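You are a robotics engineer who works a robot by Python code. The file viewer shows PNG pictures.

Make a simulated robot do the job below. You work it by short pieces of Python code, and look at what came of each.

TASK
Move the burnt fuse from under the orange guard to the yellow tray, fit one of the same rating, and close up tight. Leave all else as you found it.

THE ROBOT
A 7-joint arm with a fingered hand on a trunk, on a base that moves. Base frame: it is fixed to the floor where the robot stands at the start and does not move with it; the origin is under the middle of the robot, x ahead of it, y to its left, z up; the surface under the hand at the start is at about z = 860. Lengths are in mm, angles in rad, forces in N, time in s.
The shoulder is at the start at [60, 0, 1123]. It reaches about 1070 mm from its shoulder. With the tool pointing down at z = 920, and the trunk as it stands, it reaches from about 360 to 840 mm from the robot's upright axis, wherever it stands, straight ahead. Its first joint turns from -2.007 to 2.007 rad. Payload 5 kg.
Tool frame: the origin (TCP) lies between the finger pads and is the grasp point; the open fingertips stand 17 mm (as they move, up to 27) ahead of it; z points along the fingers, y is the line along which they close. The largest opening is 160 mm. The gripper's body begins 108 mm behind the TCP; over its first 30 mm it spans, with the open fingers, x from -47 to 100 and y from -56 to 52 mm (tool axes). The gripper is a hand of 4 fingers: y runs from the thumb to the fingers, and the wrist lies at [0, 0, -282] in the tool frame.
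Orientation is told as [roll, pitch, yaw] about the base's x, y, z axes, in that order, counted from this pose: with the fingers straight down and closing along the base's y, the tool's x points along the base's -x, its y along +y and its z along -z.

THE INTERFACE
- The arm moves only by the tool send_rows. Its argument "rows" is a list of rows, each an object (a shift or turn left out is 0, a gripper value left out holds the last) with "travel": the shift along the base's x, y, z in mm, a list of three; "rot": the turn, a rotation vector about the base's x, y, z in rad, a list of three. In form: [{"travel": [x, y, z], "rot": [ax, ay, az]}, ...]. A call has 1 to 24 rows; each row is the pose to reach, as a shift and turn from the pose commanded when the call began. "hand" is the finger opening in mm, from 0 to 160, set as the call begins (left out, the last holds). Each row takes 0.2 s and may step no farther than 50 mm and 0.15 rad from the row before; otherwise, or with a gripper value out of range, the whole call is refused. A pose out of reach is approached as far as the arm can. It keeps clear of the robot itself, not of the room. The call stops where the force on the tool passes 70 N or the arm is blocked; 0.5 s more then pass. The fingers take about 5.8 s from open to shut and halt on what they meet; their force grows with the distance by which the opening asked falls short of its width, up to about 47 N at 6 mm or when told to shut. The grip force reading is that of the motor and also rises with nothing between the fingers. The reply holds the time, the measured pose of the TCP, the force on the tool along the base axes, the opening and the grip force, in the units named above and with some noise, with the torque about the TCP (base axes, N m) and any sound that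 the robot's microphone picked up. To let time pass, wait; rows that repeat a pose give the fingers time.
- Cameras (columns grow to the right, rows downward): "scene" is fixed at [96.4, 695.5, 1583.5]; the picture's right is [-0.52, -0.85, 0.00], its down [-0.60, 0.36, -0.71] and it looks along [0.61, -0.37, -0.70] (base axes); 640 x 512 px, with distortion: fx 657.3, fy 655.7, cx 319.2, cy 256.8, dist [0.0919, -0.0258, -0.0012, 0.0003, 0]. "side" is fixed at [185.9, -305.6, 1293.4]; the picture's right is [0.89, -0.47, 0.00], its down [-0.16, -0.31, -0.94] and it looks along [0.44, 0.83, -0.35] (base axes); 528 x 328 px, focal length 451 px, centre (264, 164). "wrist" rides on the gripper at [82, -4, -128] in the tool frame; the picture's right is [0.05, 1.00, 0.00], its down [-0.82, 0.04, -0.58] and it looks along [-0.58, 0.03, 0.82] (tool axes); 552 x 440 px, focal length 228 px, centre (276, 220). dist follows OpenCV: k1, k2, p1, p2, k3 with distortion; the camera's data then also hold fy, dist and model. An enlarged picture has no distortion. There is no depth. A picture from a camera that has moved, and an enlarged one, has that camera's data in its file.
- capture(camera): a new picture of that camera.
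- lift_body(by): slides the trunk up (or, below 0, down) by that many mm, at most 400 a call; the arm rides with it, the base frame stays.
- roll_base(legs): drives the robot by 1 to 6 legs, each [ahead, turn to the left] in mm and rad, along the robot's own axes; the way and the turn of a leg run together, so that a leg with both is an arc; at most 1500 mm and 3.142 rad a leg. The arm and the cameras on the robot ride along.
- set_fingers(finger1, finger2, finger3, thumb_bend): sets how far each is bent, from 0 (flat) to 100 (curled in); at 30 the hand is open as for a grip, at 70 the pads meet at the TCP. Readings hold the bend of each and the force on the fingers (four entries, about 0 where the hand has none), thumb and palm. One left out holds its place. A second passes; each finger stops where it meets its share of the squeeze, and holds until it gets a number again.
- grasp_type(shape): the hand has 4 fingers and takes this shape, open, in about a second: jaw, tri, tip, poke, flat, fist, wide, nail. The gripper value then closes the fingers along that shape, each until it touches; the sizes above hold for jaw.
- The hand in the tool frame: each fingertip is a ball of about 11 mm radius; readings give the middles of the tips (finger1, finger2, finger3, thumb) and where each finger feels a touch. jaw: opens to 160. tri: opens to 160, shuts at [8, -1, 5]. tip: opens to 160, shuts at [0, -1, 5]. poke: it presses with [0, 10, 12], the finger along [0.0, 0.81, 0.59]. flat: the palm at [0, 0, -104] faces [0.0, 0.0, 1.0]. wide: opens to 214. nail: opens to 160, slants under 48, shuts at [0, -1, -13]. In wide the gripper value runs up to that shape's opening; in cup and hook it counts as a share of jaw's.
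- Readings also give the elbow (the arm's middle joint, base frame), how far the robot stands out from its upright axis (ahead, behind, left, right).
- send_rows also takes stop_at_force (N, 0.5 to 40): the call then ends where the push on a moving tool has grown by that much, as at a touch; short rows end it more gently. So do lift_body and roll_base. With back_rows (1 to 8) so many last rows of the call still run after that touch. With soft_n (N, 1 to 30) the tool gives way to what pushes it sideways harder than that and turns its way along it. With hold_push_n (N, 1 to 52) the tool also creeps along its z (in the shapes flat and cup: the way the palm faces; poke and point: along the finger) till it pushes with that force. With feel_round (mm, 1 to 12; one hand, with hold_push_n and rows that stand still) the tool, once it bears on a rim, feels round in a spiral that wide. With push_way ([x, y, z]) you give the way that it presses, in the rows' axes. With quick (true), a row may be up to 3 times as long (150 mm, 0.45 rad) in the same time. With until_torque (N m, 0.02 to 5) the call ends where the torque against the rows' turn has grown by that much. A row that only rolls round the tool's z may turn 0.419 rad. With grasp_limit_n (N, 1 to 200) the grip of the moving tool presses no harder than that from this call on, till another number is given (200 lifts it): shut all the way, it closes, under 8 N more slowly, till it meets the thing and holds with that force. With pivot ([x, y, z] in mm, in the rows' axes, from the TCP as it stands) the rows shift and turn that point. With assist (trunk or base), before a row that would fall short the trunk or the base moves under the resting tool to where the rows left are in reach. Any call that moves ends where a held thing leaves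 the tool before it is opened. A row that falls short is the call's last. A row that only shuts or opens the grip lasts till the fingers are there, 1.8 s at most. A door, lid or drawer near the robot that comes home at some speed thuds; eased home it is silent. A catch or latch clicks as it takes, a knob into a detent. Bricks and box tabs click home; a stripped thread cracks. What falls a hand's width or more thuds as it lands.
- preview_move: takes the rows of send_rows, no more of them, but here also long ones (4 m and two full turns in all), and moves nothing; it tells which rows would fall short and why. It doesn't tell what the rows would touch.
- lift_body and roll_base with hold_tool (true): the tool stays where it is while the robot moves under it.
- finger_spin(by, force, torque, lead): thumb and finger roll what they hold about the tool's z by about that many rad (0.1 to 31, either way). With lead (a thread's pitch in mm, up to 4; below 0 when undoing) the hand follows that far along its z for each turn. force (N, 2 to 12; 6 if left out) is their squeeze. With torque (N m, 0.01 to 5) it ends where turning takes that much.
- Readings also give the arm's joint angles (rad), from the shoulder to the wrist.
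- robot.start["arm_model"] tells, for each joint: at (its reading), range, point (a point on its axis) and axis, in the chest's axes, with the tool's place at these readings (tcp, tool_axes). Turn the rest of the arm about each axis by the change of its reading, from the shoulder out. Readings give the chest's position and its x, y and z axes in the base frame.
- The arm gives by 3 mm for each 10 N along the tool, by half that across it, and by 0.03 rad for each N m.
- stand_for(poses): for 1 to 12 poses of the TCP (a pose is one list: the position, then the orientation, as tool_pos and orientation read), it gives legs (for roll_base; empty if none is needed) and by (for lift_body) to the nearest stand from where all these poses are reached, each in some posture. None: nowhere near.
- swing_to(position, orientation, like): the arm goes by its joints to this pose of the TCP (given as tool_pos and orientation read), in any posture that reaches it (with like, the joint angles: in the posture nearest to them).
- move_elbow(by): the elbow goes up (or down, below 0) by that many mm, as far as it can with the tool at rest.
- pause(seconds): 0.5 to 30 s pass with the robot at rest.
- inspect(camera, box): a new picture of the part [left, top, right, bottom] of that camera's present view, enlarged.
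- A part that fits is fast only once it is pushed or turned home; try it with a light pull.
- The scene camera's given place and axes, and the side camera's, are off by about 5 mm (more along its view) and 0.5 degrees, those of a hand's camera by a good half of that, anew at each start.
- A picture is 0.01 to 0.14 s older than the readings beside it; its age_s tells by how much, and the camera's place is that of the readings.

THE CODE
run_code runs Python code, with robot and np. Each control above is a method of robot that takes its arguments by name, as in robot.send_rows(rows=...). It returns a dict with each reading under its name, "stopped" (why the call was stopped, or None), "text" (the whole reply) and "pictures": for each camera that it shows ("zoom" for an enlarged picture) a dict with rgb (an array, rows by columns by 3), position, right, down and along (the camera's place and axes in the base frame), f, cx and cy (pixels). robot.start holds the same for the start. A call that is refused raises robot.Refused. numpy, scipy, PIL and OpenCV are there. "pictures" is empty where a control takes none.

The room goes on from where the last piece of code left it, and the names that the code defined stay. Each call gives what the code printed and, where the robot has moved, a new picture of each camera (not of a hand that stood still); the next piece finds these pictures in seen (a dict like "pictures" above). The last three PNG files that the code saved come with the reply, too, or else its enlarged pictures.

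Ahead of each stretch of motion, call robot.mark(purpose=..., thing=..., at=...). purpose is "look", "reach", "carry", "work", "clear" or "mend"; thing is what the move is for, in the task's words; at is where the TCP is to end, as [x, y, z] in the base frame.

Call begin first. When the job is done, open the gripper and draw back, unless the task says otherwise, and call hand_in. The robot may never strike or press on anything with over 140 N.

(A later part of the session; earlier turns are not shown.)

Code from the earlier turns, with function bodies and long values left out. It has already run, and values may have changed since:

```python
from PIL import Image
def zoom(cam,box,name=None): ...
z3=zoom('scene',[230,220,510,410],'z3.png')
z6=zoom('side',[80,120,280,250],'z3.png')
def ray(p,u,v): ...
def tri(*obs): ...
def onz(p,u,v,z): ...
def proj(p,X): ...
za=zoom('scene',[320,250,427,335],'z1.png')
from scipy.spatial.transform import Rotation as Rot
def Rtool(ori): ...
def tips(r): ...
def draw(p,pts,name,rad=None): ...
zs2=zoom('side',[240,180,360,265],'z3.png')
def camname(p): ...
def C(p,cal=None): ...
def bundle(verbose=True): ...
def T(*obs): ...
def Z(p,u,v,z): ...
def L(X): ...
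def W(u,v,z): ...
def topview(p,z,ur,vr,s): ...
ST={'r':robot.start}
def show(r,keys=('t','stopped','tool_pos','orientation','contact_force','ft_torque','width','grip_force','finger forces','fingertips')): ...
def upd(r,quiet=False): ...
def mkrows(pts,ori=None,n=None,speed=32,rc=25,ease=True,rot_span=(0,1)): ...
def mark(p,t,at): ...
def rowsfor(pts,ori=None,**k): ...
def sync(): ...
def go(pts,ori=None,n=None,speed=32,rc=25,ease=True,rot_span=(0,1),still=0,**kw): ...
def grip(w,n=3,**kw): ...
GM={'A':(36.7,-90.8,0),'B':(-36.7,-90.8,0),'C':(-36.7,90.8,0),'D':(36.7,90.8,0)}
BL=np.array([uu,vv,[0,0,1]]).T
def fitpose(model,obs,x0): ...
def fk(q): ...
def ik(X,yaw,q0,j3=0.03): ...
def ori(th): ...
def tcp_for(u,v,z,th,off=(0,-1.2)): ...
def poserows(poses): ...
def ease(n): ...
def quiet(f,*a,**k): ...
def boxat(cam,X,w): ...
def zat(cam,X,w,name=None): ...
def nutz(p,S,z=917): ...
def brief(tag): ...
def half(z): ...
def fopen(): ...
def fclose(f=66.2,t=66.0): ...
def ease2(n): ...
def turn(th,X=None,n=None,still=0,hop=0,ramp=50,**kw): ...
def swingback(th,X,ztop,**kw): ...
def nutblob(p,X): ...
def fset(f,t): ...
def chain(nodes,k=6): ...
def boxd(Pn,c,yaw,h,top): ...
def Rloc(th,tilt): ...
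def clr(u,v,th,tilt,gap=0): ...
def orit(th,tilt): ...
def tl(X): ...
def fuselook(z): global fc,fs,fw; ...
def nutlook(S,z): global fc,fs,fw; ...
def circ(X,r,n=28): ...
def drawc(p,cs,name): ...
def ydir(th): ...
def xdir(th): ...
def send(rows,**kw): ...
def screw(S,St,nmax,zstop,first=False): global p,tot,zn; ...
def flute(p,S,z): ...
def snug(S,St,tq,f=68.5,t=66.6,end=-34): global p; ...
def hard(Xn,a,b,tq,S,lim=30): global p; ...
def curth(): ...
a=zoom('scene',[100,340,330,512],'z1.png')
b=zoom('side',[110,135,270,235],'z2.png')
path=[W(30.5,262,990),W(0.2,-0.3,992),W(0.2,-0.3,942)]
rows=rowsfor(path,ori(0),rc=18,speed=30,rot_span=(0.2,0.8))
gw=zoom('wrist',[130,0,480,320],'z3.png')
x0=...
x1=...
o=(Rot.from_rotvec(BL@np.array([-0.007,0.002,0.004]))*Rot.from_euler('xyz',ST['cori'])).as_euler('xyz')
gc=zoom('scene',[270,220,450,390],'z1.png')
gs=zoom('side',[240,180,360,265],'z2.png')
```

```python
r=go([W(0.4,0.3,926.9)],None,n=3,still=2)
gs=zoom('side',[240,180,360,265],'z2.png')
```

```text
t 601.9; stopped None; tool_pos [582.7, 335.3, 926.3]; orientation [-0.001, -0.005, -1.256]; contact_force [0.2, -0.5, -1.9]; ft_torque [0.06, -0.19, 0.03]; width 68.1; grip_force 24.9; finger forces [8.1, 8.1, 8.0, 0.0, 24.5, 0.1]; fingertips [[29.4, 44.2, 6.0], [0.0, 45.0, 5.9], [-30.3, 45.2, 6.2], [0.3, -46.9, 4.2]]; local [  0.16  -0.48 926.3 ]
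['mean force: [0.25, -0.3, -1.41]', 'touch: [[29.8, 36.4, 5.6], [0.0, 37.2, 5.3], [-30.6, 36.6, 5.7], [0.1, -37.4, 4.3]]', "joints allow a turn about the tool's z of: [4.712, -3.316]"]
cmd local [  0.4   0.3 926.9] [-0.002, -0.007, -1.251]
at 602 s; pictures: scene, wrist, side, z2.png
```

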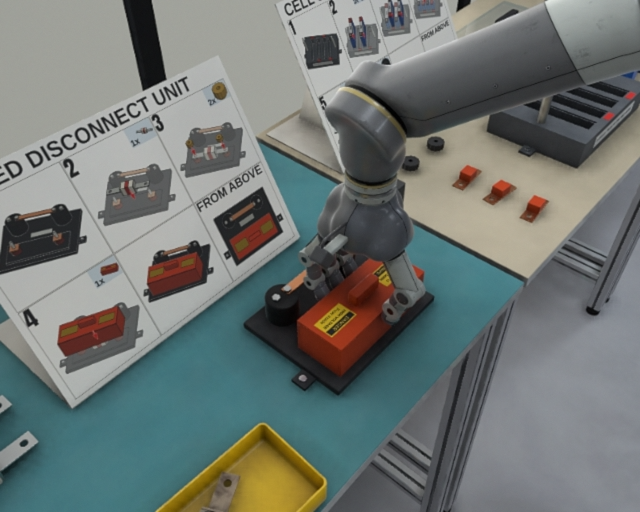

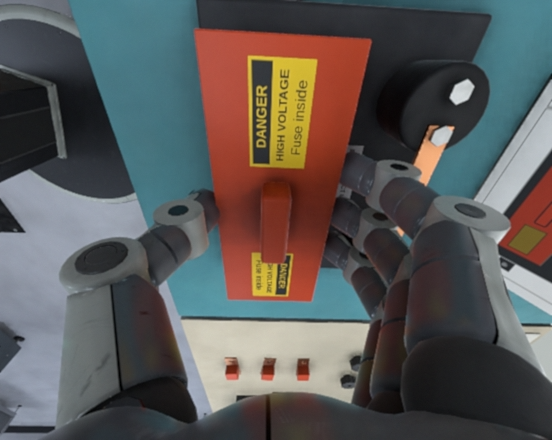

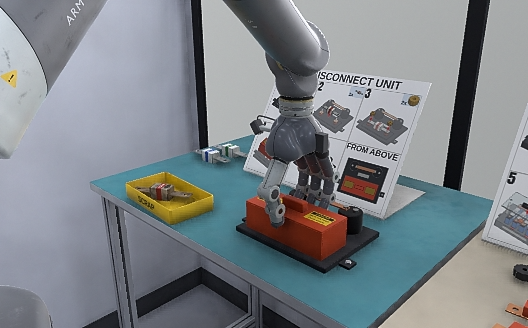

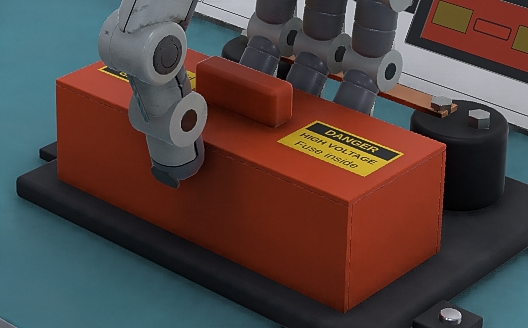

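```python
r=go([W(0.4,0.3,928.1)],None,n=1,still=3)
gs=zoom('side',[240,180,360,265],'z2.png')
```

```text
t 602.8; stopped None; tool_pos [584.0, 336.7, 926.8]; orientation [-0.001, -0.005, -1.256]; contact_force [-0.5, -0.9, -5.0]; ft_torque [0.01, -0.2, 0.03]; width 68.0; grip_force 24.5; finger forces [7.9, 7.9, 7.8, 0.0, 24.5, 0.0]; fingertips [[29.4, 44.2, 6.0], [0.5, 43.9, 5.4], [-29.9, 43.8, 5.2], [0.3, -46.9, 4.2]]; local [  1.83   0.44 926.8 ]
['mean force: [-0.43, -0.67, -5.02]', 'touch: [[30.1, 35.8, 6.2], [0.2, 35.6, 5.5], [-30.0, 35.6, 6.0], [-0.6, -38.4, 4.5]]', "joints allow a turn about the tool's z of: [4.712, -3.316]"]
cmd local [  0.4   0.3 928.1] [-0.002, -0.007, -1.251]
at 603 s; pictures: scene, wrist, side, z2.png
```

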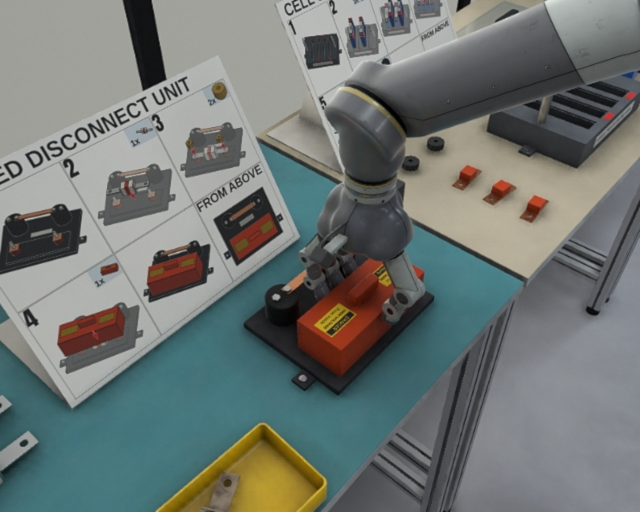

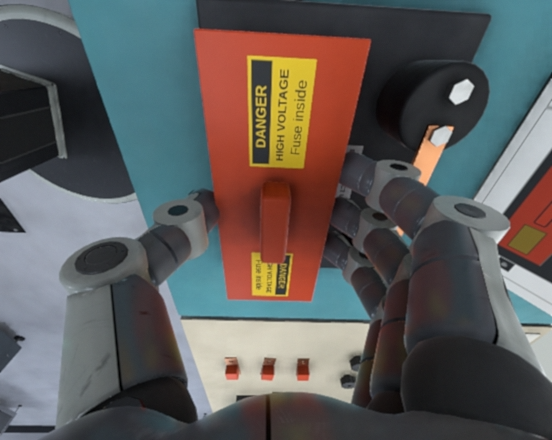

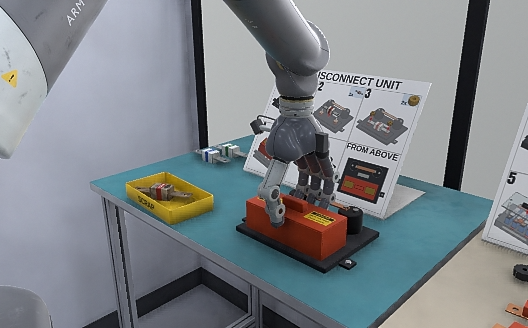

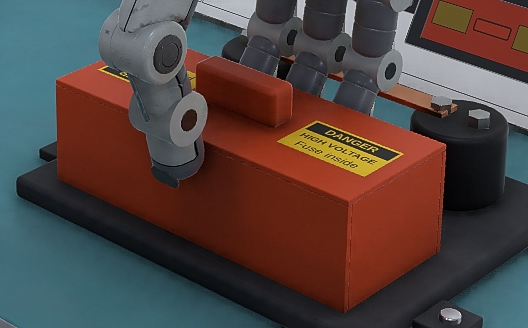

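```python
mark('clear','orange guard',W(-100,-140,1060))
r=quiet(go,[W(0.4,0.3,926.3)],None,n=1,still=1,hand=88);brief('open');print(r['width'])
if r['width']>80:
    r=go([W(0,0,1010),W(-100,-140,1060)],ori(0),rc=40,speed=32,hand=130)
e1=zoom('scene',[230,220,510,410]);im=Image.new('RGB',(1280,512));im.paste(Image.fromarray(z3['rgb']),(0,0));im.paste(Image.fromarray(e1['rgb']),(640,0));im.save('z1.png')
e2=zoom('side',[80,120,280,250]);im=Image.new('RGB',(1056,328));im.paste(Image.fromarray(z6['rgb']),(0,0));im.paste(Image.fromarray(e2['rgb']),(528,0));im.save('z2.png')
print('tray',L(Z(a,453,264,894)),L(Z(a,629,424,894)),L(Z(b,52,156,894)),L(Z(b,183,121,894)))
```

```text
open 603.7 [  1.67   0.92 927.1 ] F [0.9, 0.6, -0.6] Tz 0.01 ff [0.0, 0.0, 0.0, 0.0, 0.0, 0.0] [-0.1, 51.9, 6.6] [0.0, -53.7, 4.6] []
81.1
t 606.1; stopped None; tool_pos [530.4, 170.8, 1059.3]; orientation [-0.001, 0.0, -1.266]; contact_force [0.2, -0.3, -0.1]; ft_torque [0.04, -0.02, 0.03]; width 130.3; grip_force 0.0; finger forces [0.0, 0.0, 0.1, 0.0, 0.0, 0.1]; fingertips [[30.1, 75.4, 6.9], [-0.4, 75.6, 7.0], [-30.1, 74.7, 7.0], [-0.4, -78.2, 3.9]]; local [-100.64 -140.61 1059.3 ]
["joints allow a turn about the tool's z of: [3.491, -2.793]"]
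cmd local [-100. -140. 1060.] [0.0, 0.0, -1.255]
tray [-20.2  212.64 894.  ] [-123.22  218.28  894.  ] [-108.32  423.8   894.  ] [ -4.92 413.93 894.  ]
at 606 s; pictures: scene, wrist, side, z1.png, z2.png
```

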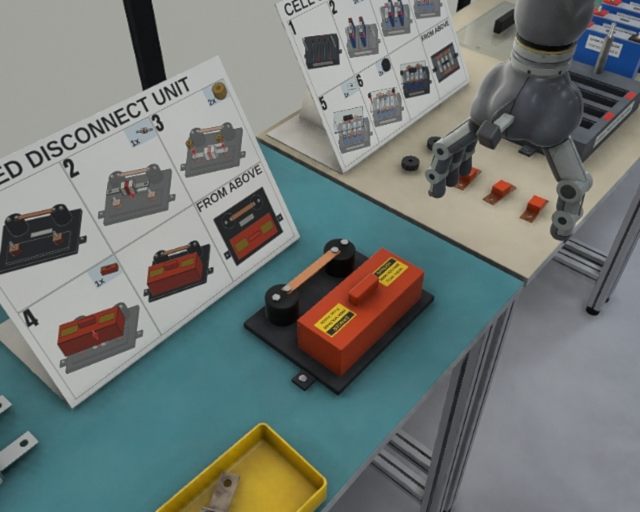

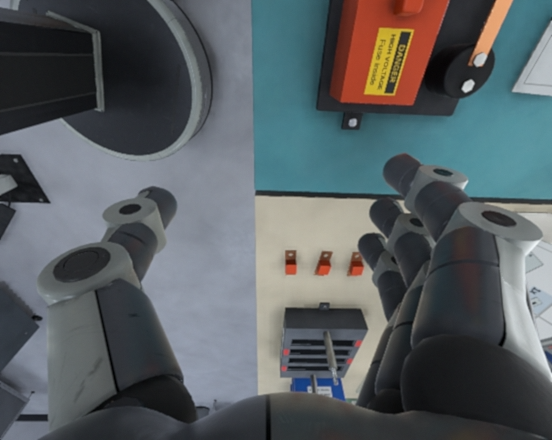

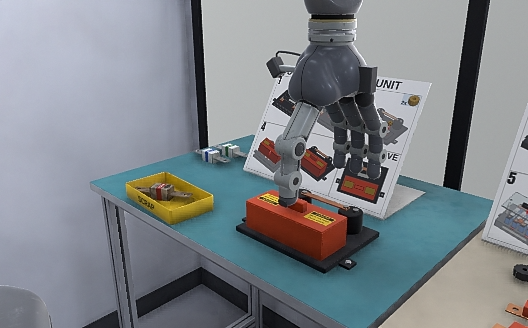

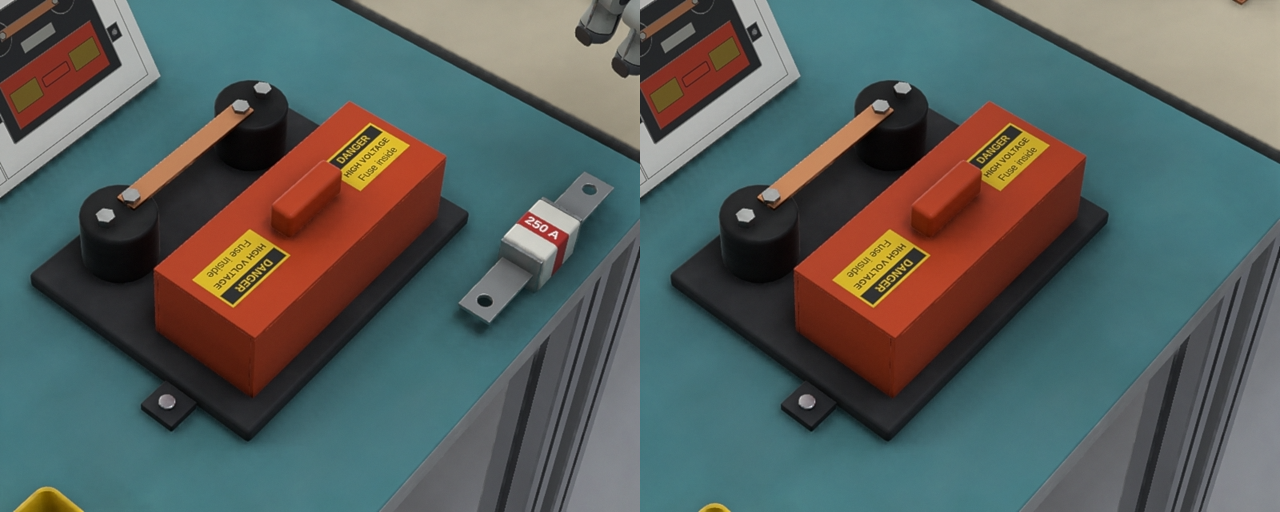

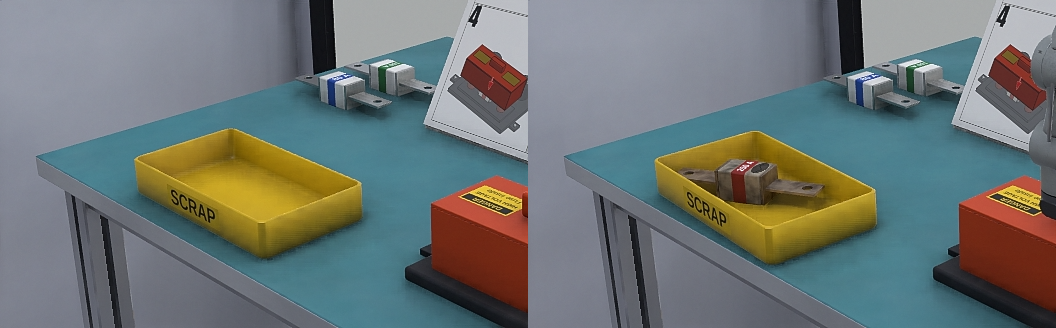

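Request:
hand_in()

```text
Handed in.
```

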